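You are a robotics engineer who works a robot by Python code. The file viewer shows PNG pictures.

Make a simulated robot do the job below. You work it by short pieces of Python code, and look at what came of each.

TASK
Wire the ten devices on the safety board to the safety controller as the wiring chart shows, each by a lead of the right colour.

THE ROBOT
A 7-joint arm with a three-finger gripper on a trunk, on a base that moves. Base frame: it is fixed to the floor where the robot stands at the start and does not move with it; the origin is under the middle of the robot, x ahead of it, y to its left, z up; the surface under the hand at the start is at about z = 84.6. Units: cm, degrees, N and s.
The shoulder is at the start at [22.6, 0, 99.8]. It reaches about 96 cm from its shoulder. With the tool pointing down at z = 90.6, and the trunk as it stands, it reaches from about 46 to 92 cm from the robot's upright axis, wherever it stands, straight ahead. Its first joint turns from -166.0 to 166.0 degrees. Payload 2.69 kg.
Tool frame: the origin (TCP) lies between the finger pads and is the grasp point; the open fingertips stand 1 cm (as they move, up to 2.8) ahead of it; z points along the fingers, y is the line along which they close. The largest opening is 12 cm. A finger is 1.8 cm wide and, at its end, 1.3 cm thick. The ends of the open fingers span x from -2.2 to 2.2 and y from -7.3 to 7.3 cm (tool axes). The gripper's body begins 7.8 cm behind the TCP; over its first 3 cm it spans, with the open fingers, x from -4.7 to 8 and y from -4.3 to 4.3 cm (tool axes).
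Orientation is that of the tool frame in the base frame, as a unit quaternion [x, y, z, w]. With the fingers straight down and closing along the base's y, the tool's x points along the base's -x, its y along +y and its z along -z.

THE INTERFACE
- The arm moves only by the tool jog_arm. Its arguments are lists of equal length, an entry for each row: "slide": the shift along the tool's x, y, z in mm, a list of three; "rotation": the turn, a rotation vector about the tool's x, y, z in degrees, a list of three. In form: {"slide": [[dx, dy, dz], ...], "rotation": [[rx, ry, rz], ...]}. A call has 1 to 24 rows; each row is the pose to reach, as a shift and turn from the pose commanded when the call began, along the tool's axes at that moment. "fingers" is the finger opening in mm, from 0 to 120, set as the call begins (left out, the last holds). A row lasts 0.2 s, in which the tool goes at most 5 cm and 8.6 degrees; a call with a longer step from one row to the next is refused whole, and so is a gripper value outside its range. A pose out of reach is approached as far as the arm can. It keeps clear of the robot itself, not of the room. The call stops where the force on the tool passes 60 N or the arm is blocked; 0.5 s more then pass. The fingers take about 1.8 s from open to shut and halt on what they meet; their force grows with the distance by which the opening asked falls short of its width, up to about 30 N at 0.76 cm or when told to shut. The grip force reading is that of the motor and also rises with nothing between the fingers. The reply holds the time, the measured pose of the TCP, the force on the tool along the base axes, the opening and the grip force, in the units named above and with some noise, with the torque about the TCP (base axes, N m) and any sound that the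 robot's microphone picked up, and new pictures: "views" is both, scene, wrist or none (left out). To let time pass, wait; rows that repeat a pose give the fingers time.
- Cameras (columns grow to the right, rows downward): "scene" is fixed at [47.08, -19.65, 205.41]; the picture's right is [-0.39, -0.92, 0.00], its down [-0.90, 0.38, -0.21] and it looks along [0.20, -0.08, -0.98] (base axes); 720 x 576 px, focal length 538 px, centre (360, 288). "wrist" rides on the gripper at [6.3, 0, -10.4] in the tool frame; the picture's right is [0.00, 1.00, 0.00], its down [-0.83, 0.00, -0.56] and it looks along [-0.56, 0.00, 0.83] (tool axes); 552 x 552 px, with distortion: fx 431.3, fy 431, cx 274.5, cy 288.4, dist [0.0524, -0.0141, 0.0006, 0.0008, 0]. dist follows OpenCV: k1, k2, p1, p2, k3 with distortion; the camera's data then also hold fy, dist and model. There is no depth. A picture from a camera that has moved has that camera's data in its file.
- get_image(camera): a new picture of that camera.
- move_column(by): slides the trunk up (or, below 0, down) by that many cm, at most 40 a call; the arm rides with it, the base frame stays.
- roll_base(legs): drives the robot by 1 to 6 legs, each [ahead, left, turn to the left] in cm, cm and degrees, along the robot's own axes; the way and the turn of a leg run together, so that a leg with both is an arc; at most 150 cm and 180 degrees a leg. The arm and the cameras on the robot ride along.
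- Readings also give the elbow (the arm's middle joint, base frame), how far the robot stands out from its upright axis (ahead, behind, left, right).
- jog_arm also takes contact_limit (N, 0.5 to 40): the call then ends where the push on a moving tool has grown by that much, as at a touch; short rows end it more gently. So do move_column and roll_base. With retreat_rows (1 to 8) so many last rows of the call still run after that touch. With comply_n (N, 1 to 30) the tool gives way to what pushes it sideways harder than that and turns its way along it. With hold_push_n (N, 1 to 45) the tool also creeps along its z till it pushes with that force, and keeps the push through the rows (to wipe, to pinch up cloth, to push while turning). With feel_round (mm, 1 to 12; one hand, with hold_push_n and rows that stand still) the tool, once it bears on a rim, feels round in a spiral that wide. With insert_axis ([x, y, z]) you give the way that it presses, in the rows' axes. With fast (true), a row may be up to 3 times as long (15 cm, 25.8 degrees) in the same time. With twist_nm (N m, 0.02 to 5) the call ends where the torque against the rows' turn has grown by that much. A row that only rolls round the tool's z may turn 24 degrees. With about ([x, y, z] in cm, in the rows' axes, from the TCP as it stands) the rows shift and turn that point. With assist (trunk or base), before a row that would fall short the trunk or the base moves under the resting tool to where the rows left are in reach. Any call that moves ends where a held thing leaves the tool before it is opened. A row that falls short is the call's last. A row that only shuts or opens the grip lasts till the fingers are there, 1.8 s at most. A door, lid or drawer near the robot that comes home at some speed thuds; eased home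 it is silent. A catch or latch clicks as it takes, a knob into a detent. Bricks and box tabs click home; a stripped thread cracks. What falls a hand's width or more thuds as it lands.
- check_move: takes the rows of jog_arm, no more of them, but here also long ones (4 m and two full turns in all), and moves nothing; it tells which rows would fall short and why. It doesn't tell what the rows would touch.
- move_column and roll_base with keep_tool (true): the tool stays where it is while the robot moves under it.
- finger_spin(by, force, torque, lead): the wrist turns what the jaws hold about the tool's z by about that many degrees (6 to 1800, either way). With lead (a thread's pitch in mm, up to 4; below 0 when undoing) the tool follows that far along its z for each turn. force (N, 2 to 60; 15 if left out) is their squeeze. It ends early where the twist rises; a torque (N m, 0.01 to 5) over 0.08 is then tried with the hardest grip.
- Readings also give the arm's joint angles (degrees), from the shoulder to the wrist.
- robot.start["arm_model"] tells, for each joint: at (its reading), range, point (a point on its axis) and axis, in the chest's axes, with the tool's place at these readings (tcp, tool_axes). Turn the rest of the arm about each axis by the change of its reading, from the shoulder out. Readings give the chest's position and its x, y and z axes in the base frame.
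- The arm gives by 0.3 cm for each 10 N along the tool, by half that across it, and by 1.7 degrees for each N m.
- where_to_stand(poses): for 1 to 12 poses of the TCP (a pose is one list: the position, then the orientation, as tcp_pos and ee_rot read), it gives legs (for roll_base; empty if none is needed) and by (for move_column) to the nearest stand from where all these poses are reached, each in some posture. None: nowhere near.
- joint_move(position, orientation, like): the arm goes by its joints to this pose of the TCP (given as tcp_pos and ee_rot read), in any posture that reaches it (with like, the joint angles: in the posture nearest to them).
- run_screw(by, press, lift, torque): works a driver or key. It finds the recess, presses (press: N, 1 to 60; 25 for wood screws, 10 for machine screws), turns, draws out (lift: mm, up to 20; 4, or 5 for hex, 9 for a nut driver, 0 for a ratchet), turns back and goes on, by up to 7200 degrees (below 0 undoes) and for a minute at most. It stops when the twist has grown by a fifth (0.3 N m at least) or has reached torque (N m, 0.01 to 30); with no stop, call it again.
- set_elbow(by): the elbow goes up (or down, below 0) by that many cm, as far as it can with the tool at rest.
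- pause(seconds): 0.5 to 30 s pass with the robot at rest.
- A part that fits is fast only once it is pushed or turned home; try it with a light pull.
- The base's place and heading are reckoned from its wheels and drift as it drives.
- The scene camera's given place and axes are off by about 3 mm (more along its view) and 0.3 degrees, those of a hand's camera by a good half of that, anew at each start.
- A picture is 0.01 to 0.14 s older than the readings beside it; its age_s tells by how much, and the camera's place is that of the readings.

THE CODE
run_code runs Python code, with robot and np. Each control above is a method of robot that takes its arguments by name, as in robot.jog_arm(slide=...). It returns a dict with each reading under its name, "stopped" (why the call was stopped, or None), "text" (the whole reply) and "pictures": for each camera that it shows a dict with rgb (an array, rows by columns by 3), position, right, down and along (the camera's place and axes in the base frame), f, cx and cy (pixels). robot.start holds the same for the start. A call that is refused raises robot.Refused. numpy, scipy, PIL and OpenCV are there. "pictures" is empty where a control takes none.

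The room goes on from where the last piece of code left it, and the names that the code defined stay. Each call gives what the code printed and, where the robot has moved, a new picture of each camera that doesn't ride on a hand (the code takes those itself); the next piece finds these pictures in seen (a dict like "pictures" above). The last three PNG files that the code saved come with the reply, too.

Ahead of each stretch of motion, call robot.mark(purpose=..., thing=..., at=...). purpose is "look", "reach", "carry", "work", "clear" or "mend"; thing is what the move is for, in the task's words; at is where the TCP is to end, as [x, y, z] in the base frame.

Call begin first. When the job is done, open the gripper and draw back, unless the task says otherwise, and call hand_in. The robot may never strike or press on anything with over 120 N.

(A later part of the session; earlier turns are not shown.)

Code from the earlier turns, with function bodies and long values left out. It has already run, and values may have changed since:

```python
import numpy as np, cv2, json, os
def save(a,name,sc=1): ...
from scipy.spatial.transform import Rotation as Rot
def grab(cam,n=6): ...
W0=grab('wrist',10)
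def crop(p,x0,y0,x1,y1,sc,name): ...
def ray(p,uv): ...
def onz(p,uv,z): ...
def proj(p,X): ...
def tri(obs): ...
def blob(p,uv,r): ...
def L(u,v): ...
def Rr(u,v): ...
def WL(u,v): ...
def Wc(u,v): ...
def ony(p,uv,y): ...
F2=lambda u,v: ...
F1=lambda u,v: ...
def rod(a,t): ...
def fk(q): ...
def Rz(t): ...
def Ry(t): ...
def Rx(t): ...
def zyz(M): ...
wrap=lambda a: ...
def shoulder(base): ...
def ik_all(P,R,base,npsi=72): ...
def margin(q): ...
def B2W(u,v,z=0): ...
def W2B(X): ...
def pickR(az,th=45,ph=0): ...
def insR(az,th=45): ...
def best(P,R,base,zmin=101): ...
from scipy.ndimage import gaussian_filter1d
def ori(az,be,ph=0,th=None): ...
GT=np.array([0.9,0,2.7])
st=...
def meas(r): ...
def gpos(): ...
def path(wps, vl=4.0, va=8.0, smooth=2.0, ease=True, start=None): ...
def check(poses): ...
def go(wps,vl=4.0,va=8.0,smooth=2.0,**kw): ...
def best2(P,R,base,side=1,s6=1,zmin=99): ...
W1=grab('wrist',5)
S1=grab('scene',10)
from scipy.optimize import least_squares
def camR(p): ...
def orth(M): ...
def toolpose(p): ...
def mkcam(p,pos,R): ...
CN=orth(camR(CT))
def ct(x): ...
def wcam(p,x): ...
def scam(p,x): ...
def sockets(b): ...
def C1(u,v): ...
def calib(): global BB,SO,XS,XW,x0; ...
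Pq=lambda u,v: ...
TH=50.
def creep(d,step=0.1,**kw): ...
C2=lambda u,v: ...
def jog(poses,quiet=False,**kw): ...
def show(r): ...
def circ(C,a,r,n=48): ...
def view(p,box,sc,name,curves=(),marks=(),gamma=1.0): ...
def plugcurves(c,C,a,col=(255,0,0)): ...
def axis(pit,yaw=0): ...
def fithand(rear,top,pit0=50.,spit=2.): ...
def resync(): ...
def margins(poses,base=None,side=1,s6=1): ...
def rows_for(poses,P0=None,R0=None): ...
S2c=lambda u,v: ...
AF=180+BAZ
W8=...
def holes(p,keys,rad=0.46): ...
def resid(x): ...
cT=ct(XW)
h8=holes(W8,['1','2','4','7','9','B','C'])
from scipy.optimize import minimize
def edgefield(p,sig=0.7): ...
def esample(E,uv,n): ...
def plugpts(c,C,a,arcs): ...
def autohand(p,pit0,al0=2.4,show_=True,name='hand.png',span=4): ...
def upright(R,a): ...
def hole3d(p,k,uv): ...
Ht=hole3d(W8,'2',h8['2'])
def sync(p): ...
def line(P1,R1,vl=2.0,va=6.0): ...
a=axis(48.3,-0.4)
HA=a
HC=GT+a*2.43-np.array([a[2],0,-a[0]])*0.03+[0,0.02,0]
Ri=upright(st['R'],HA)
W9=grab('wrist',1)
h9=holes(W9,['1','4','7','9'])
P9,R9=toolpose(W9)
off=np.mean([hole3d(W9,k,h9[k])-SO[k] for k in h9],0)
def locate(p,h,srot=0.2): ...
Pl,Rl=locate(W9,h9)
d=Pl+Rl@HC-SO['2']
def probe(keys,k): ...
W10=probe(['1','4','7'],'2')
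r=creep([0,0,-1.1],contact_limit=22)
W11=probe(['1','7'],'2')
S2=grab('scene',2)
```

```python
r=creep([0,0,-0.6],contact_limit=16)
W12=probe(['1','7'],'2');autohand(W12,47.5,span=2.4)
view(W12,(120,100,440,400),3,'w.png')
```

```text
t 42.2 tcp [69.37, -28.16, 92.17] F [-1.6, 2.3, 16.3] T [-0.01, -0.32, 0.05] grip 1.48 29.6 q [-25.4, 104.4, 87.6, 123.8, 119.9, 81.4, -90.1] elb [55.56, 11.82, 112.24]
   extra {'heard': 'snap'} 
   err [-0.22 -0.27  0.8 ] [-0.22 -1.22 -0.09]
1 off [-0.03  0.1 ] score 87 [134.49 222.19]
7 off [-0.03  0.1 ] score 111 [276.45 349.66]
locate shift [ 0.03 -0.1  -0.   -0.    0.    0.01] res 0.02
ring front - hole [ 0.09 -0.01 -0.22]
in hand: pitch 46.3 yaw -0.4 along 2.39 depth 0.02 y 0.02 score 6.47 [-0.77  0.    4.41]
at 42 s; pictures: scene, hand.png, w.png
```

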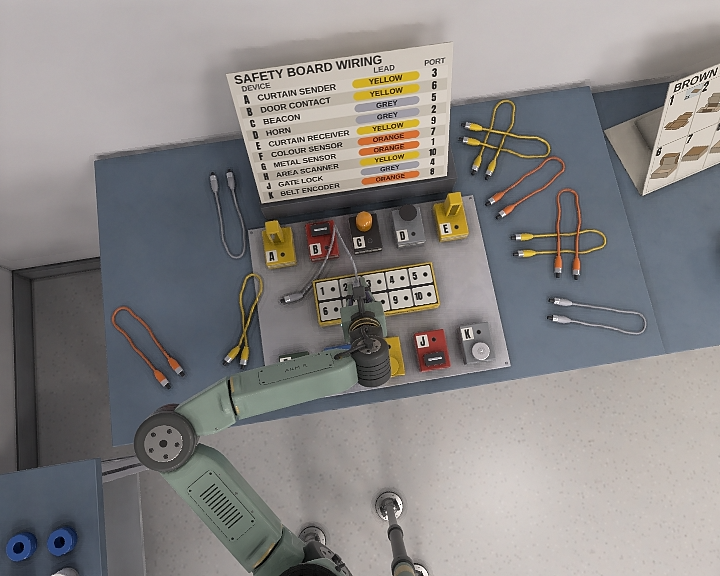

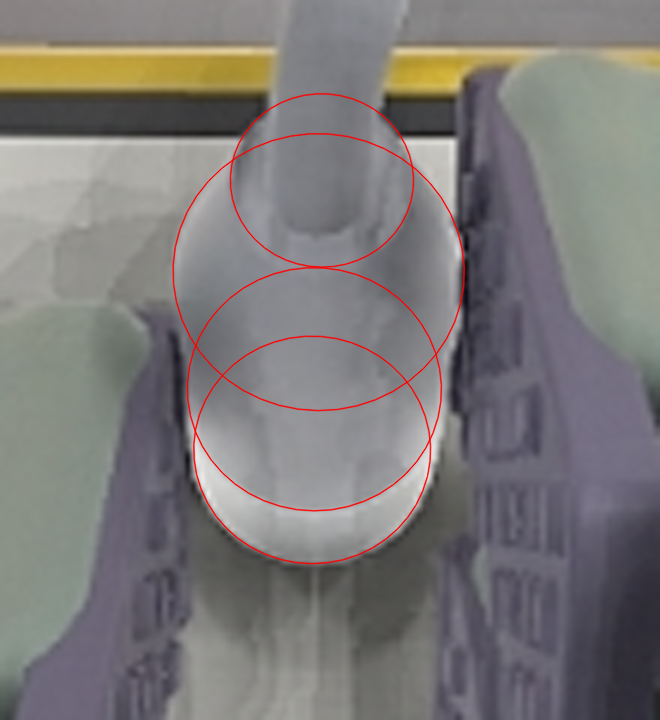

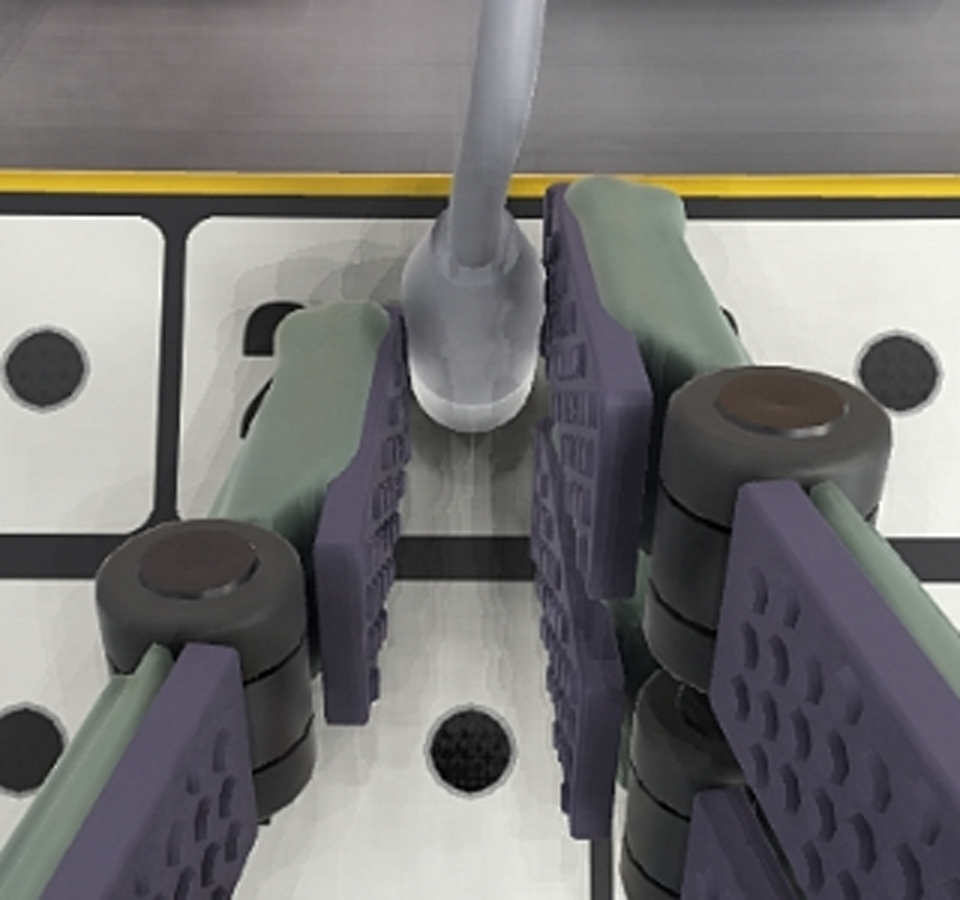

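```python
r=jog([(st['P']+[0,0,z],st['R']) for z in (0.4,0.8,1.0,1.15,1.15,1.15)])
W13=probe(['1','7'],'2')
sc=scam(S2,XS);Sx=lambda u,v:(230+(u+.5)/6-.5,200+(v+.5)/6-.5)
t_,r_=onz(sc,Sx(303,608),85.33),onz(sc,Sx(440,577),85.33);print(W2B(t_),W2B(r_),np.degrees(np.arctan2(*(t_-r_)[1::-1])))
for uv in [(497,490),(545,760)]: print('ctl corner',W2B(onz(sc,Sx(*uv),88.8)))
```

```text
t 43.5 tcp [69.49, -28.09, 92.34] F [-1.4, -0.1, -5.2] T [0.03, 0.13, -0.05] grip 1.48 30.5 q [-25.5, 104.6, 86.9, 123.1, 117.9, 81.4, -88.9] elb [55.59, 11.9, 112.67]
   extra {'mean force': [-0.31, -0.03, -4.66]} 
   err [-0.1  -0.2  -0.18] [ 0.16  0.09 -0.01]
1 off [0.01 0.06] score 84 [134.4  222.53]
7 off [-0.01  0.04] score 114 [276.66 349.7 ]
locate shift [ 0.   -0.04 -0.05 -0.01  0.01 -0.05] res 0.09
ring front - hole [ 0.09 -0.01 -0.2 ]
[ 2.21 22.44 85.33] [ 2.55 17.15 85.33] 79.98503207397944
ctl corner [ 4.7  14.33 88.8 ]
ctl corner [-5.58 14.06 88.8 ]
at 44 s; pictures: scene
```

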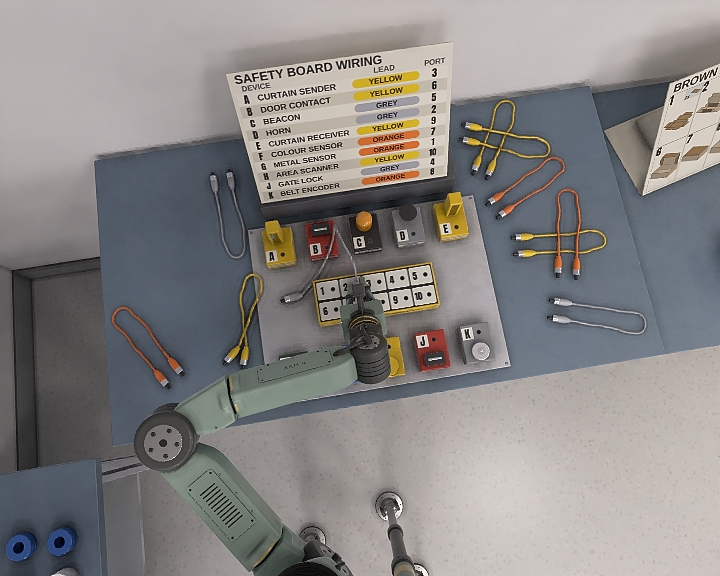

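```python
def setori(az_hint):
    # parameters of the present commanded orientation
    R=st['R'];f=least_squares(lambda o:Rot.from_matrix(ori(*o).T@R).as_rotvec().tolist()+[1e-4*(o[2]-az_hint[2])],az_hint);st['o']=f.x;return f.x
def release(width=27):
    return jog([(st['P'],st['R'])],fingers=width,quiet=True)
print(setori([AF,90,0]))
robot.mark(purpose='clear',thing='grey plug in port 2',at=list(np.round(st['P']-5*st['R'][:,2],1)))
r=release();show(r)
g=gpos();zt=st['R'][:,2]
Gb=(t_+r_)/2
wps=[(g-6*zt,(AF,90,0)),(B2W(-3,14,98),(125,62,0)),(Gb+[0,-1,9],(80,33,0))]
poses,XX=path(wps);print(len(poses),margins(poses));r=check(poses)
if 'every row' in r['text']:
    robot.mark(purpose='reach',thing='grey lead, second plug (for horn D)',at=list(np.round(Gb+[0,-1,3],1)))
    r=jog(poses);st['o']=XX[-1,3:].copy()
    W14=grab('wrist',1);crop(W14,0,0,552,552,2,'w.png')
    S2=grab('scene',1);crop(S2,230,200,420,350,6,'s.png')
```

```text
[153.36  91.75 -12.79]
t 45.0 tcp [69.51, -28.09, 92.37] F [0.1, -0.1, 0.8] T [0.04, -0.02, 0.01] grip 2.65 0.0 q [-25.5, 104.5, 86.9, 122.9, 117.8, 81.4, -88.8] elb [55.59, 11.9, 112.67]
   extra {'mean force': [-0.44, 0.14, -0.11]} 
16 [22, 21, 22, 24, 24, 23, 22, 21, 18, 15, 14, 13, 11, 9, 10, 10]
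every row is in reach
t 48.5 tcp [75.4, -15.37, 97.18] F [0.7, 0.4, 0.5] T [0.0, -0.03, 0.0] grip 2.65 0.0 q [-20.3, 109.0, 86.5, 83.1, 82.1, 109.3, 37.9] elb [55.45, 8.63, 114.99]
   err [-0.14 -0.16  0.  ] [ 0.22 -0.09  0.06]
at 49 s; pictures: scene, w.png, s.png
```

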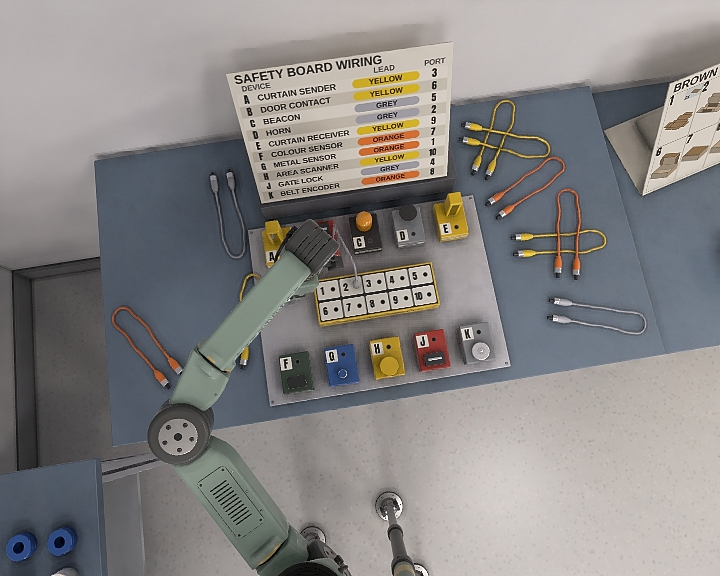

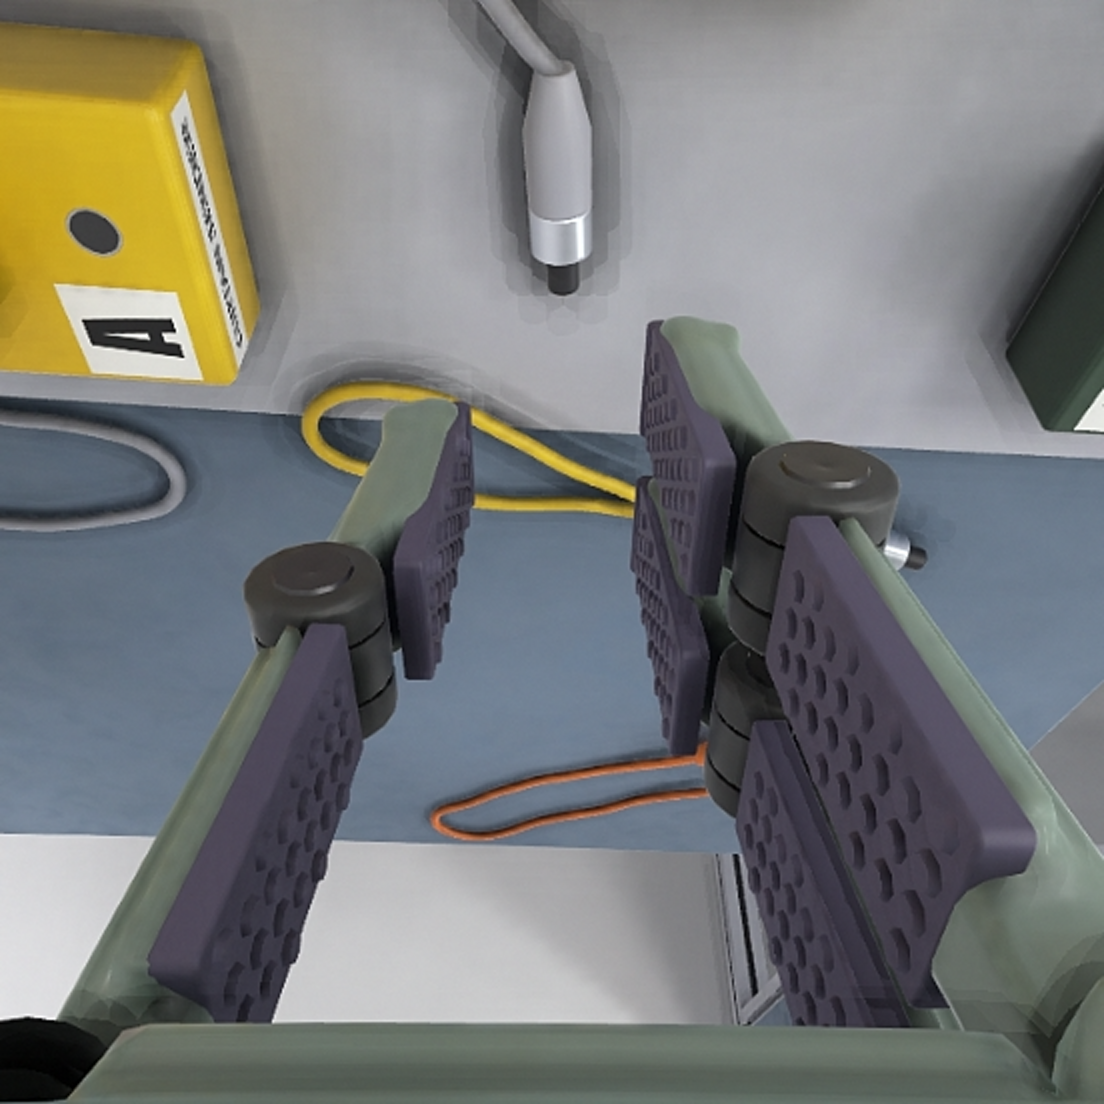

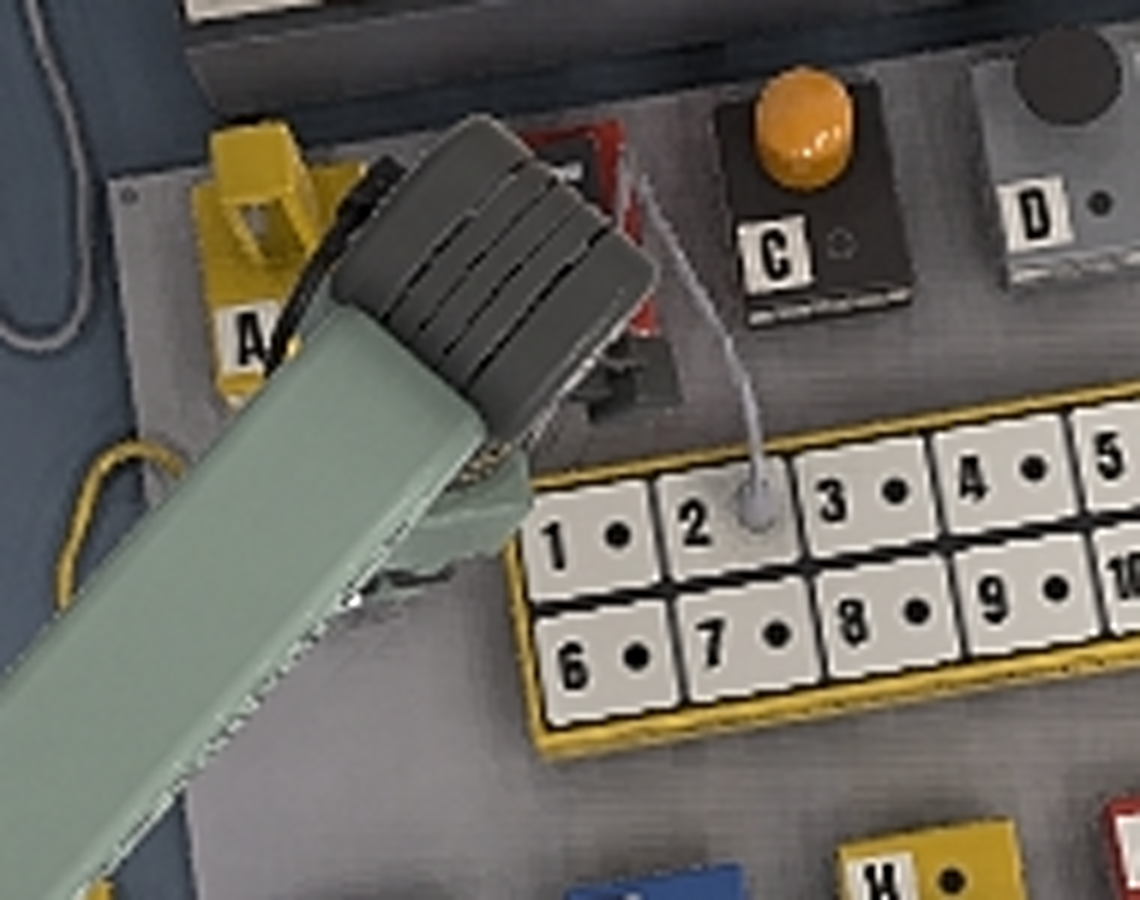

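```python
def silh(c,C,a,segs):
    U=[];N=[]
    for s0,r0,s1,r1,n in segs:
        ss=np.linspace(s0,s1,n);rr=np.linspace(r0,r1,n);v=c['position']-C;h=v@a;e1=v-h*a;D=np.linalg.norm(e1);e1/=D;e2=np.cross(a,e1)
        k=(r1-r0)/(s1-s0);ct_=np.clip((r0+k*(h-s0))/D,-1,1)
        if abs(ct_)>0.97: continue
        for sg in (1,-1):
            uv=proj(c,C+np.outer(ss,a)+np.outer(rr,ct_*e1+sg*np.sqrt(1-ct_**2)*e2));d=uv[-1]-uv[0];d/=np.linalg.norm(d);U.append(uv);N.append(np.tile([d[1],-d[0]],(n,1)))
    return np.vstack(U),np.vstack(N)
SEG=[(-3.85,.46,-2.95,.71,5),(-2.75,.735,-0.1,.735,12),(0.6,.4,1.1,.4,3)]
ARC_T=[(0,.735,-60,60,12),(-1.1,.735,-60,60,12),(1.2,.38,-55,55,6)]
def avec(az,el=0): return np.array([np.cos(np.radians(az))*np.cos(np.radians(el)),np.sin(np.radians(az))*np.cos(np.radians(el)),np.sin(np.radians(el))])
def modelpts(c,C,a):
    u1,n1=silh(c,C,a,SEG);u2,n2=plugpts(c,C,a,ARC_T);return np.vstack([u1,u2]),np.vstack([n1,n2])
def autoplug(p,C0,az0,c=None,name='plug.png',free=False,span=0.6,saz=9):
    c=wcam(p,XW) if c is None else c;E=edgefield(p);a0=avec(az0);l0=avec(az0+90)
    def un(x):
        el=x[3] if len(x)>3 else 0;dz=x[4] if len(x)>3 else 0
        a=avec(az0+x[2],el);return C0-1.5*a0+x[0]*a0+x[1]*l0+[0,0,dz]+1.5*a,a
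    def cost(x):
        uv,n=modelpts(c,*un(x));return -esample(E,uv,n).mean()
    cand=sorted([(cost([i,j,k]),i,j,k) for i in np.arange(-span,span+.01,.15) for j in np.arange(-span,span+.01,.075) for k in np.arange(-saz,saz+.1,3)])[:4]
    opt=lambda x,d:minimize(cost,x,method='Nelder-Mead',options=dict(xatol=3e-3,fatol=1e-3,initial_simplex=np.array(x)+np.vstack([np.zeros(len(x)),np.diag(d)])))
    s=min([opt([i,j,k],[.08,.04,1.5]) for _,i,j,k in cand],key=lambda s:s.fun)
    if free:
        s2=opt(list(s.x)+[0,0],[.1,.04,1,3,.15]);print('free fit',s2.x,'score %.2f'%-s2.fun)
    C,a=un(s.x);print('plug ring front',C,W2B(C),'az %.1f'%(az0+s.x[2]),'shift',s.x,'score %.2f'%-s.fun)
    uv,n=modelpts(c,C,a);m=uv.mean(0);R_=max(np.ptp(uv,axis=0))/2+25
    view(p,(m[0]-R_,m[1]-R_,m[0]+R_,m[1]+R_),max(2,int(330/R_)),name,curves=[(np.vstack([q,q+.15]),(255,0,0)) for q in uv]+[(proj(c,circ(C-3.95*a,a,.43)),(255,0,0))],gamma=.9)
    return C,az0+s.x[2]
c=wcam(W14,XW);ZB=85.35
t_,r_=onz(c,Wc(563,290),ZB),onz(c,Wc(552,68),ZB);az=np.degrees(np.arctan2(*(t_-r_)[1::-1]));print(t_,r_,az)
Cb,azb=autoplug(W14,r_+3.95*avec(az),az,free=True)
print(autoplug(W1,np.array([92.9,4.55,84.76]),-1,name='p1.png',free=True))
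```

```text
[ 76.1  -11.71  85.35] [ 75.52 -16.87  85.35] 83.60289287980797
free fit [-0.1   0.03 -0.47 -3.57  0.3 ] score 7.55
plug ring front [ 75.96 -12.87  85.35] [ 2.46 21.27 85.35] az 83.2 shift [ 0.08  0.02 -0.45] score 7.16
free fit [-0.29 -0.01  0.38 -2.03  0.21] score 7.27
plug ring front [92.91  4.55 84.76] [14.81 42.21 84.76] az -0.8 shift [ 0.01 -0.    0.2 ] score 7.08
(array([92.91,  4.55, 84.76]), np.float64(-0.8006395665706431))
at 49 s; pictures: plug.png, p1.png
```

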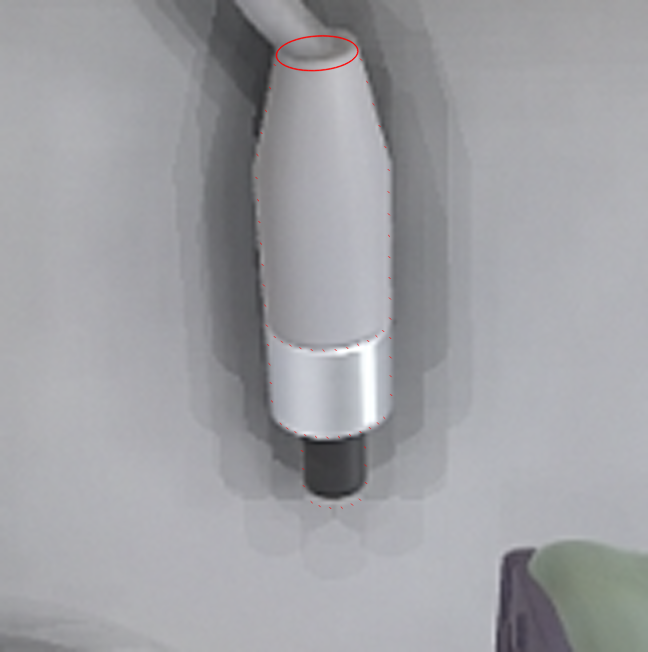

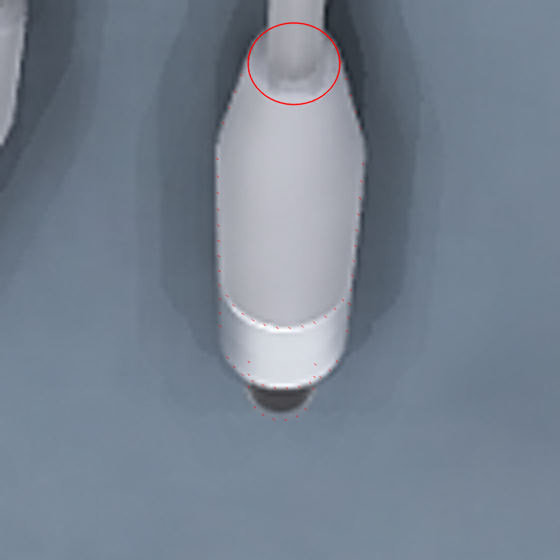

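```python
BC=np.array([BB[0],BB[1],0]);BAZ=BB[2];HB=Rz(BAZ);AF=180+BAZ
def onx(p,uv,x):
    o,d=ray(p,uv); return o+d*(x-o[0])/d[0]
print('knuckles',onx(cT,Wc(828,465),2.35),onx(cT,Wc(310,573),1.05),onx(cT,Wc(903,478),2.25),onx(cT,Wc(748,478),2.25))
print('prox pad',onx(cT,Wc(1035,845),2.2),onx(cT,Wc(815,520),2.2),onx(cT,Wc(150,965),.9),'palm edge',[cT['position']+ray(cT,Wc(550,1024))[1]*t for t in (3,4,5)])
sc=scam(S1,XS);c0=wcam(W0,XW)
f=view(S1,(255,320,515,405),5,'front.png');f2=view(S1,(245,185,485,280),5,'back.png')
Bq=lambda u,v:(230+u/4,180+v/4)
for n,a,b in [('A',Bq(168,183),Wc(661,958)),('C',Bq(535,152),Wc(311,838)),('D',Bq(712,130),Wc(127,804)),('J',Bq(818,716),Wc(131,159)),('B',Bq(361,196),Wc(491,834))]: print(n,W2B(tri([(sc,a),(c0,b)])[0]))
for n,uv in [('J',(47,65)),('J',(243,112)),('J',(62,296)),('J',(230,333)),('H',(335,143)),('H',(507,185)),('H',(316,352)),('H',(468,392))]: print(n,W2B(onz(c0,Wc(*uv),88.16)))
c8=wcam(W8,XW)
for uv in [(186,398),(164,803)]: print('ctl',W2B(onz(c8,Wc(*uv),88.8)))
print('ctl right',W2B(onz(c0,Wc(60,420),88.8)))
```

```text
knuckles [ 2.35  2.69 -2.53] [ 1.05 -2.62 -2.54] [ 2.25  3.42 -2.61] [ 2.25  1.91 -2.61]
prox pad [ 2.2   2.68 -7.  ] [ 2.2   2.39 -3.35] [ 0.9  -2.63 -6.94] palm edge [array([ 3.56, -0.03, -8.81]), array([ 2.68, -0.03, -8.33]), array([ 1.81, -0.03, -7.84])]
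A [16.69 20.66 95.22]
C [16.68  0.5  91.08]
D [16.37 -9.51 90.94]
J [-16.65  -9.19  89.79]
B [16.45 10.63 88.97]
J [-18.56 -12.52  88.16]
J [-18.83  -5.9   88.16]
J [-10.39 -12.62  88.16]
J [-10.54  -6.1   88.16]
H [-18.66  -2.61  88.16]
H [-18.85   3.82  88.16]
H [-10.61  -2.6   88.16]
H [-10.44   3.92  88.16]
ctl [ 4.86 14.1  88.8 ]
ctl [-4.97 14.14 88.8 ]
ctl right [ -5.14 -12.77  88.8 ]
at 49 s; pictures: front.png, back.png
```

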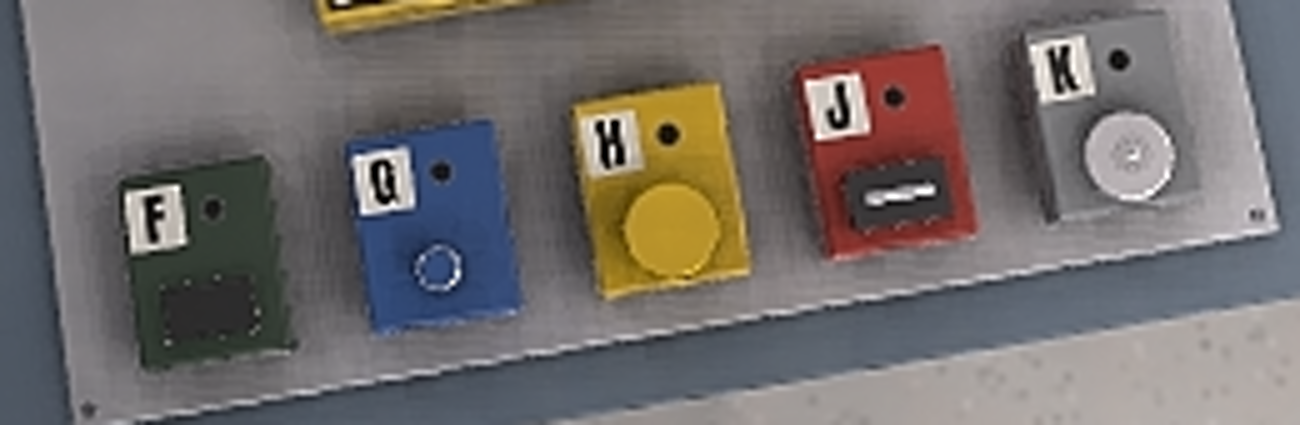

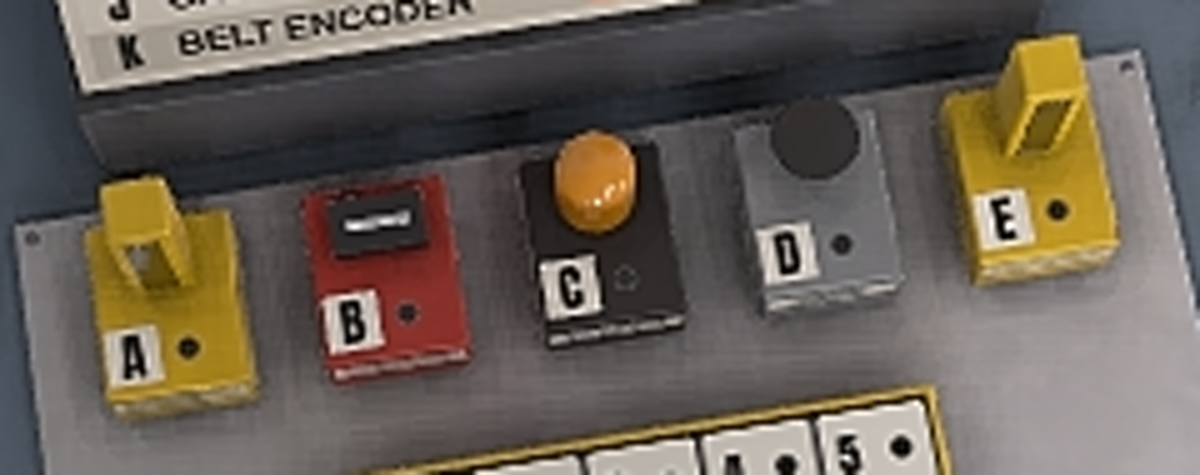

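```python
SEG=[(-3.9,.46,-2.9,.72,5),(-2.7,.745,-0.1,.745,12),(0.5,.4,0.95,.4,3)]
ARC_T=[(0,.745,-60,60,12),(-1.1,.745,-60,60,12),(1.1,.33,-55,55,6)]
def boxpts(lo,hi,d=0.5):
    g=[np.linspace(l,h,max(2,int(np.ceil((h-l)/d))+1)) for l,h in zip(lo,hi)];P=np.stack(np.meshgrid(*g,indexing='ij'),-1).reshape(-1,3)
    return P[((P==lo)|(P==hi)).any(1)]
def handpts(w):
    parts={}
    tips=[];mid=[]
    for x0,sg in ((-0.9,-1),(0.4,1),(-2.2,1)):
        p=boxpts((x0,w/2,-1.0),(x0+1.8,w/2+1.3,2.7),.45);p[:,1]*=sg;tips.append(p)
        p=boxpts((x0-.1,w/2,-3.4),(x0+1.9,w/2+2.05,-1.7),.5);p[:,1]*=sg;mid.append(p)
        p=boxpts((x0,0,-7.8),(x0+1.8,1.5,-3.4),.6);p[:,1]+=np.interp(p[:,2],[-7.8,-3.4],[2.6,w/2+.9]);p[:,1]*=sg;mid.append(p)
    parts['tips']=np.vstack(tips);parts['links']=np.vstack(mid)
    parts['palm']=np.vstack([boxpts((-2.7,-4.4,-11),(2.7,4.4,-7.8),.7),boxpts((-3,-5,-13.5),(3,5,-11),.8)])
    parts['box']=boxpts((-4.8,-1.9,-12),(-2.7,1.9,-7.8),.6)
    cb=boxpts((-1.7,-1.7,-3.4),(1.7,1.7,0.1),.55)@CN.T+[6.3,0,-10.4]
    parts['cam']=np.vstack([cb,boxpts((3,-.7,-14.6),(8,.7,-13.2),.7)])
    t=np.linspace(0,2*np.pi,24,endpoint=False)
    parts['wrist']=np.vstack([np.c_[r*np.cos(t),r*np.sin(t),np.full(24,z)] for z,r in ((-14,3.8),(-16,3.8),(-18,5),(-20,6),(-23.5,6.5),(-27,6),(-29,4))])
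    return parts
VK=dict(zip('ABCDE',[20.04,10.02,0,-10.02,-20.04]));VK.update(dict(zip('FGHJK',[20.04,10.02,0,-10.02,-20.04])))
PLUGGED={'2'}
def envdist(X,skip=()):
    X=W2B(X);D={}
    def bx(lo,hi):
        q=np.maximum(np.array(lo)-X,X-np.array(hi));return np.linalg.norm(np.maximum(q,0),axis=1)+np.minimum(q.max(1),0)
    def cy(u,v,r,z1):
        q=np.c_[np.hypot(X[:,0]-u,X[:,1]-v)-r,X[:,2]-z1];return np.linalg.norm(np.maximum(q,0),axis=1)+np.minimum(q.max(1),0)
    D['table']=bx((-24,-59,0),(44,62,84.02));D['board']=bx((-20.5,-26.6,0),(20.5,27.2,84.6));D['ctl']=bx((-5,-12.9,0),(5,14.15,88.8))
    for k,v in VK.items():
        s=1 if k in 'ABCDE' else -1;us=sorted((s*10.45,s*18.8));d=bx((us[0],v-2.6,0),(us[1],v+3.9,88.16));u0,v0=s*16.6,v+.65
        if k in 'AE': t=bx((u0-1.3,v0-1.3,0),(u0+1.3,v0+1.3,95.4))
        elif k in 'BJF': t=bx((u0-1.3,v0-2.2,0),(u0+1.3,v0+2.2,89.6))
        else: t=cy(u0,v0,*dict(C=(1.7,91.8),D=(1.9,91.2),G=(1.0,91),H=(2.05,90.8),K=(1.95,90.3))[k])
        D[k]=d;D[k+'top']=t
    n=np.array([-26.5,0,14.3]);n/=np.linalg.norm(n)
    D['chart']=np.maximum.reduce([(X-[22.6,0,92.6])@n,22.3-X[:,0],X[:,1]-23,-20.2-X[:,1],X[:,2]-119.5])
    for k in PLUGGED:
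        b=W2B(SO[k]);D['plug'+k]=np.minimum(cy(b[0],b[1],.75,b[2]+3.0),cy(b[0],b[1],.45,b[2]+4.6))
    return {k:v for k,v in D.items() if k not in skip}
def clear(P,R,w=2.4,skip=(),tipskip=('table','board'),n=3):
    out=[]
    for nm,pts in handpts(w).items():
        for k,d in envdist(P+pts@R.T,skip).items():
            if nm=='tips' and k in tipskip: continue
            out.append((round(float(d.min()),2),nm,k))
    return sorted(out)[:n]
def rollfor(th): return np.degrees(np.arctan(1.3*np.sin(np.radians(th))/3.1))
for th in (25,30,35,40,45,50):
    for ph in (rollfor(th),):
        R=ori(azb,0,ph,th);al=max(2.4,3.1*np.cos(np.radians(th))+.25);G=Cb-al*avec(azb);print(th,round(ph),round(al,2),clear(G-R@GT,R))
for th in (30,35):
  for h in (-60,-30,0,30,60):
    R=ori(AF+h,90,0,th);G=SO['D']+[0,0,3.1*np.cos(np.radians(th))+.2];print(th,h,clear(G-R@GT,R,2.7,tipskip=('D',)),margins([(G-R@GT,R)]))
```

```text
25 10 3.06 [(0.67, 'links', 'ctl'), (0.95, 'tips', 'ctl'), (1.89, 'cam', 'plug2')]
30 12 2.93 [(0.43, 'links', 'ctl'), (0.85, 'tips', 'ctl'), (1.6, 'cam', 'plug2')]
35 14 2.79 [(0.17, 'links', 'ctl'), (0.79, 'tips', 'ctl'), (1.22, 'cam', 'plug2')]
40 15 2.62 [(-0.11, 'links', 'ctl'), (0.77, 'tips', 'ctl'), (1.05, 'cam', 'plug2')]
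45 17 2.44 [(-0.27, 'links', 'ctl'), (0.29, 'cam', 'ctl'), (0.78, 'tips', 'ctl')]
50 18 2.4 [(-0.63, 'links', 'ctl'), (-0.62, 'cam', 'ctl'), (0.55, 'cam', 'plug2')]
30 -60 [(0.28, 'tips', 'Dtop'), (1.8, 'box', 'plug2'), (2.14, 'wrist', 'plug2')] [45]
30 -30 [(1.56, 'tips', 'Dtop'), (1.88, 'links', 'ctl'), (2.28, 'tips', 'ctl')] [23]
30 0 [(2.36, 'links', 'ctl'), (2.52, 'tips', 'Dtop'), (2.56, 'box', 'ctl')] [22]
30 30 [(1.84, 'tips', 'Dtop'), (2.45, 'tips', 'E'), (2.65, 'links', 'E')] [17]
30 60 [(0.77, 'tips', 'Dtop'), (2.09, 'tips', 'E'), (2.32, 'links', 'E')] [-1]
35 -60 [(0.28, 'tips', 'Dtop'), (2.42, 'box', 'plug2'), (2.54, 'links', 'ctl')] [43]
35 -30 [(1.56, 'tips', 'Dtop'), (2.17, 'links', 'ctl'), (2.42, 'tips', 'ctl')] [30]
35 0 [(2.37, 'tips', 'Dtop'), (2.67, 'links', 'ctl'), (2.95, 'tips', 'ctl')] [24]
35 30 [(1.66, 'tips', 'Dtop'), (2.51, 'tips', 'E'), (2.95, 'links', 'E')] [17]
35 60 [(0.66, 'tips', 'Dtop'), (2.21, 'tips', 'E'), (2.65, 'links', 'E')] [-1]
at 49 s; pictures: none, as the robot has not moved
```

```python
ZT=84.02;ZBD=84.6
def pick_pose(C,az,th,al,zs,ph=None,w=2.4):
    ph=rollfor(th) if ph is None else ph
    R=ori(az,TH-th,0,None);R=Rot.from_rotvec(avec(az)*np.radians(ph)).as_matrix()@R
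    G=C-al*avec(az);s,c_=np.sin(np.radians(ph)),np.cos(np.radians(ph))
    G[2]=zs+max((w/2+1.3)*s,1.3*np.sin(np.radians(th))*c_-w/2*s)-0.08
    return G,R
def rpath(wps,vl=3.0,va=8.0,smooth=1.5):
    # wps: list of (grip point, R); slerp between, rounded corners
    W=[(gpos(),st['R'])]+list(wps);X=[np.r_[W[0][0],Rot.from_matrix(W[0][1]).as_quat()]]
    for (Ga,Ra),(Gb,Rb) in zip(W[:-1],W[1:]):
        rv=Rot.from_matrix(Ra.T@Rb).as_rotvec();c=max(np.linalg.norm((Gb-Rb@GT)-(Ga-Ra@GT))/vl,np.degrees(np.linalg.norm(rv))/va);n=max(2,int(np.ceil(c*8)))
        for i in range(1,n+1):
            q=Rot.from_matrix(Ra@Rot.from_rotvec(rv*i/n).as_matrix()).as_quat()
            X.append(np.r_[Ga+(Gb-Ga)*i/n,q if q@X[-1][3:]>0 else -q])
    X=np.array(X)
    if smooth>0 and len(W)>2:
        k=min(len(X)-1,int(smooth*16));Y=np.vstack([2*X[0]-X[k:0:-1],X,2*X[-1]-X[-2:-k-2:-1]])
        Y=gaussian_filter1d(Y,min(smooth*4,k/4),axis=0)[k:k+len(X)];Y[0]=X[0];Y[-1]=X[-1];X=Y
    Rs=Rot.from_quat(X[:,3:]);Ps=X[:,:3]-Rs.apply(GT)
    s=np.r_[0,np.cumsum(np.maximum(np.linalg.norm(np.diff(Ps,axis=0),axis=1)/vl,np.degrees((Rs[:-1].inv()*Rs[1:]).magnitude())/va))];n=1
    while True:
        v=np.minimum(1,np.minimum((np.arange(n)+1)/2.5,(n-np.arange(n))/3.0))
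        if v.sum()>=s[-1]: break
        n+=1
    ss=np.cumsum(v)/v.sum()*s[-1];XX=np.array([np.interp(ss,s,X[:,j]) for j in range(7)]).T
    Rr_=Rot.from_quat(XX[:,3:]).as_matrix();return [(x[:3]-R@GT,R) for x,R in zip(XX,Rr_)]
def pathclear(poses,w=2.4,**kw):
    return min(clear(P,R,w,n=1,**kw)[0]+(i,) for i,(P,R) in enumerate(poses))
def descend_and_touch(G,R,pre=(0,0,2.6),w=24):
    poses=rpath([(G+pre,R),(G+[0,0,0.35],R)],vl=2.5)
    print('clear',pathclear(poses,w/10),'margin',min(margins(poses)))
    r=check(poses)
    if 'every row' not in r['text']: return None
    r=jog(poses,fingers=w)
    if r['stopped']: return None
    r=creep([0,0,-0.8],contact_limit=2.0)
    p=grab('wrist',1);Pc,Rc=toolpose(p);print('grip point - plan',Pc+Rc@GT-G,gpos()-G);return p
sync(W14)
G,R=pick_pose(Cb,azb,36,2.72,ZBD);print(G)
W15=descend_and_touch(G,R,pre=(0,0.3,2.6))
c=wcam(W15,XW);view(W15,(170,100,390,320),4,'w.png',plugcurves(c,Cb,avec(azb)))
```

```text
[ 75.64 -15.57  85.12]
clear (0.21, 'links', 'ctl', 5) margin 8
every row is in reach
t 50.2 tcp [75.83, -16.52, 88.01] F [-0.5, 0.7, 0.6] T [-0.05, -0.02, 0.03] grip 2.4 0.0 q [-0.9, 110.1, 116.5, 66.8, 74.1, 110.9, 44.9] elb [57.2, -2.58, 113.71]
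   err [-0.35 -0.02 -0.09] [-0.26 -0.12 -0.07]
t 51.4 tcp [75.9, -16.46, 87.85] F [0.6, -0.4, 1.1] T [-0.03, 0.01, -0.01] grip 2.4 0.1 q [-0.9, 109.9, 116.5, 66.8, 74.3, 110.9, 44.9] elb [57.01, -2.42, 113.51]
   extra {'stopped in row 4': "the force on the tool changed by as much as was asked; the commanded pose now lies on the row's line, as far along as the tool got"} 
   err [-0.28  0.04  0.55] [-0.16 -0.1   0.1 ]
grip point - plan [-0.06  0.03  0.07] [ 0.   -0.    0.08]
at 51 s; pictures: scene, w.png
```

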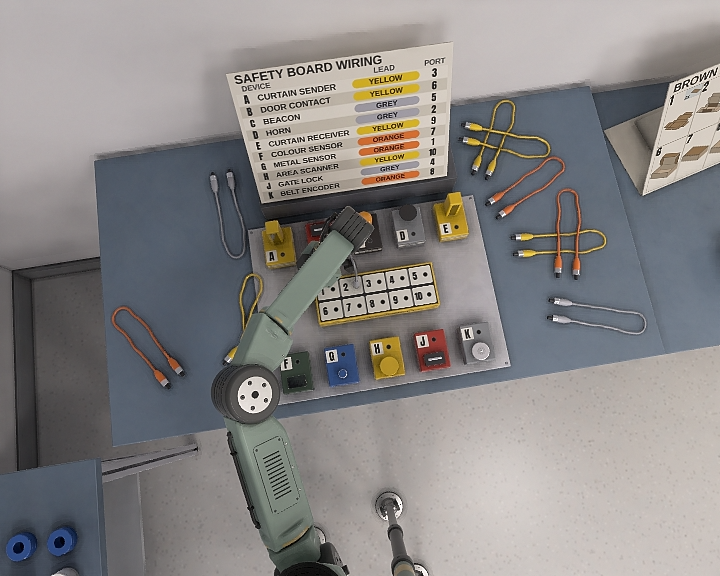

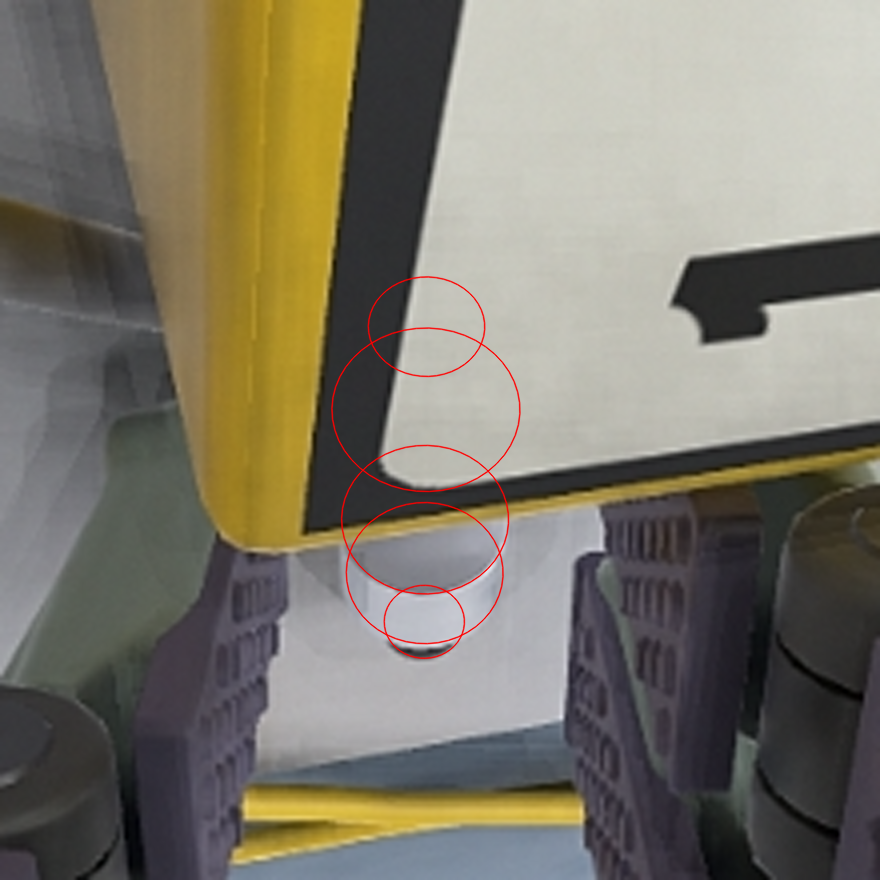

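```python
def close_and_lift(th,al,lift=(0,0,3.5)):
    r=jog([(st['P'],st['R'])],fingers=0)
    p=grab('wrist',1);Pc,Rc=toolpose(p)
    if np.linalg.norm(Pc-st['P'])>0.25: st['P']=Pc
    if not 1.2<r['grip_width']<1.7: print('ODD GRIP');return p,None,None
    r=jog(rpath([(gpos()+lift,st['R'])],vl=2.5))
    p=grab('wrist',1);C,a=autohand(p,th,al,span=5.6);return p,C,a
ARC_H=[(0,.745,-45,45,16),(-1.1,.745,-50,50,16),(-2.8,.75,92,125,6),(-2.8,.75,-115,-92,5),(-4.0,.43,70,130,8),(-4.0,.43,-130,-70,8),(-4.0,.43,-40,40,4)]
robot.mark(purpose='carry',thing='grey lead, second plug to horn D',at=list(np.round(SO['D']+[-2,0,4],1)))
W16,HC,HA=close_and_lift(36,2.72,lift=HB@np.array([0,0.5,5.5]))
view(W16,(100,0,450,350),3,'w.png')
```

```text
t 52.4 tcp [75.91, -16.46, 87.84] F [0.2, -0.9, -0.4] T [0.01, 0.01, -0.01] grip 1.52 29.8 q [-0.9, 109.9, 116.5, 66.8, 74.3, 110.9, 44.9] elb [57.01, -2.42, 113.51]
   extra {'mean force': [-0.02, -0.3, -0.06]} 
   err [-0.27  0.04  0.01] [-0.16 -0.1   0.1 ]
t 53.7 tcp [75.94, -15.83, 93.35] F [1.6, -1.1, 0.6] T [-0.01, 0.01, 0.04] grip 1.52 30.4 q [-1.5, 114.0, 114.5, 65.2, 73.0, 114.8, 47.9] elb [56.0, -2.18, 116.22]
   err [-0.36  0.19  0.02] [-0.25 -0.17  0.08]
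in hand: pitch 35.3 yaw -0.4 along 2.71 depth 0.16 y 0.02 score 6.41 [-1.4   0.    4.14]
at 54 s; pictures: scene, hand.png, w.png
```

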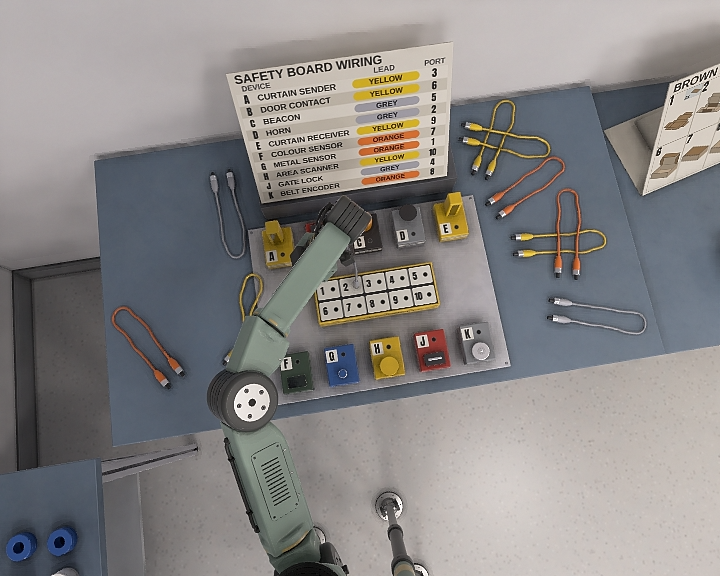

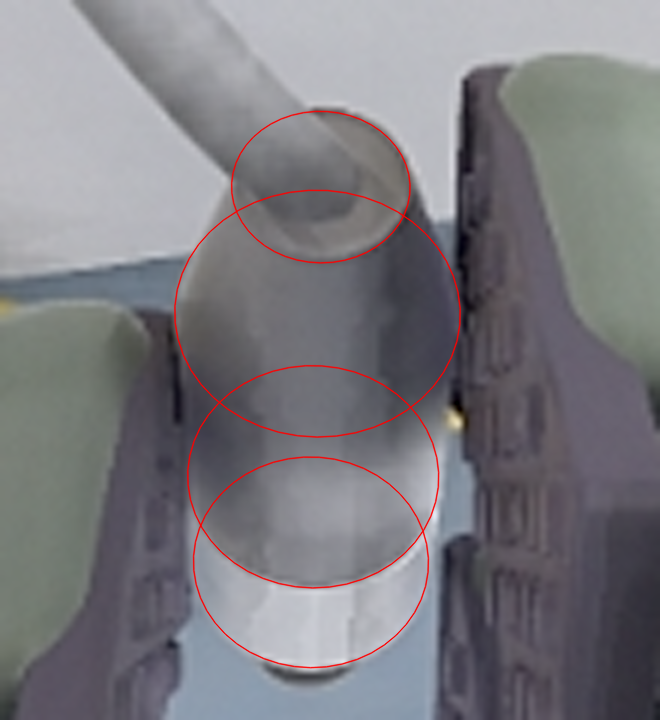

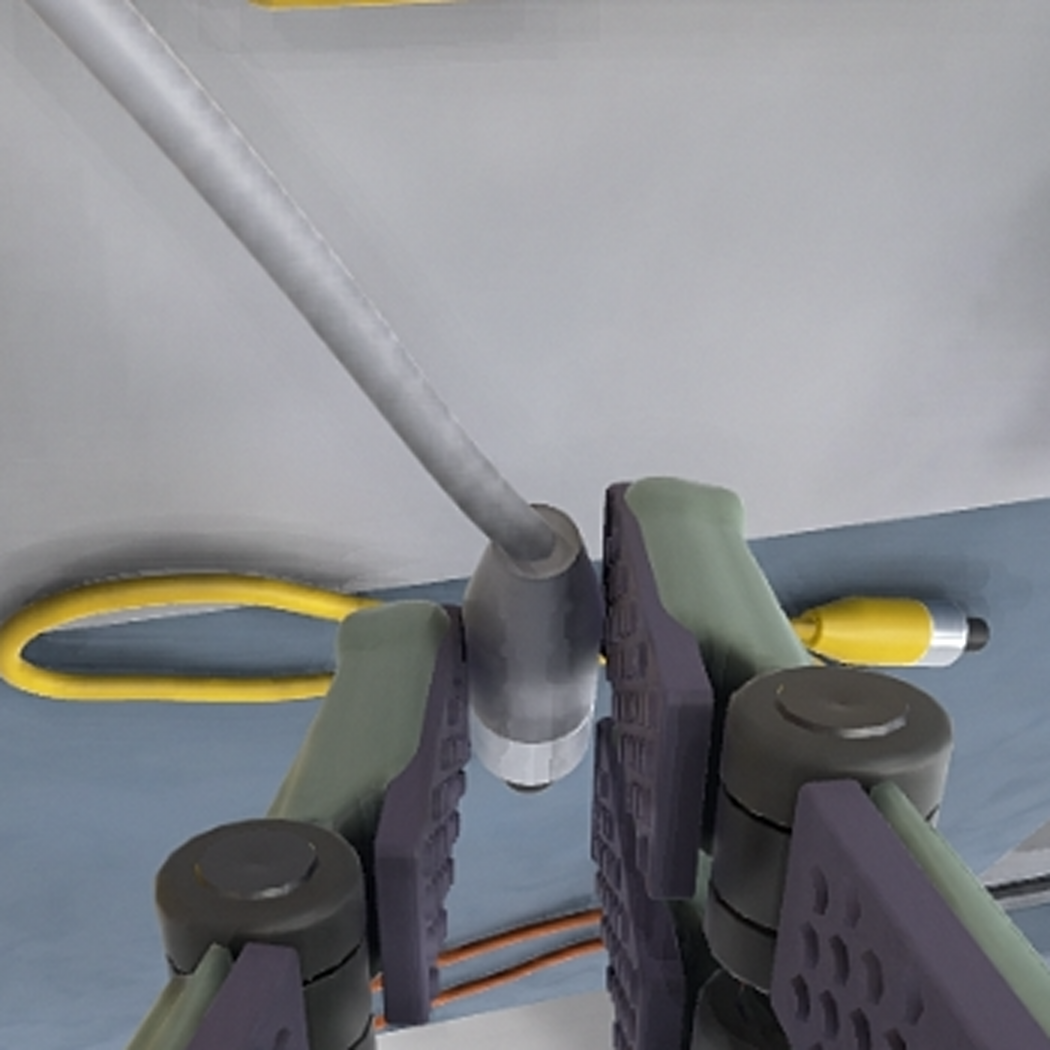

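```python
def insori(h,a=None):
    a=HA if a is None else a
    return upright(ori(AF+h,90,0,np.degrees(np.arcsin(a[2]))),a)
def gfor(k,h,R): return SO[k]+[0,0,h]-R@HC+R@GT
Ri=insori(0)
wps=[(B2W(0,18,97),ori(105,45,5)),(B2W(-2,6,101),ori(150,88,0)),(B2W(5,-6,99),Ri),(gfor('D',5.0,Ri),Ri)]
poses=rpath(wps,vl=3.5);print(len(poses),margins(poses),pathclear(poses,1.5));r=check(poses)
if 'every row' in r['text']:
    r=jog(poses)
    W17=grab('wrist',1);crop(W17,0,0,552,552,2,'w.png')
    S2=grab('scene',1);crop(S2,280,180,470,330,6,'s.png')
    HC2,HA2=autohand(W17,35.3,2.71,span=2.4)
```

```text
22 [5, 4, 6, 7, 8, 11, 14, 16, 17, 21, 22, 24, 25, 24, 23, 23, 22, 21, 22, 24, 26, 26] (3.93, 'tips', 'ctl', 0)
every row is in reach
t 58.6 tcp [75.19, -44.71, 96.78] F [-0.7, 0.6, -0.3] T [-0.01, 0.05, -0.02] grip 1.52 30.0 q [0.7, 104.9, 92.7, 97.0, 130.5, 81.5, -89.7] elb [57.44, -4.18, 112.41]
   err [-0.38  0.07  0.08] [ 0.14 -0.07 -0.26]
in hand: pitch 34.5 yaw -0.9 along 2.77 depth 0.10 y 0.03 score 6.26 [-1.44 -0.01  4.19]
at 59 s; pictures: scene, w.png, s.png, hand.png
```

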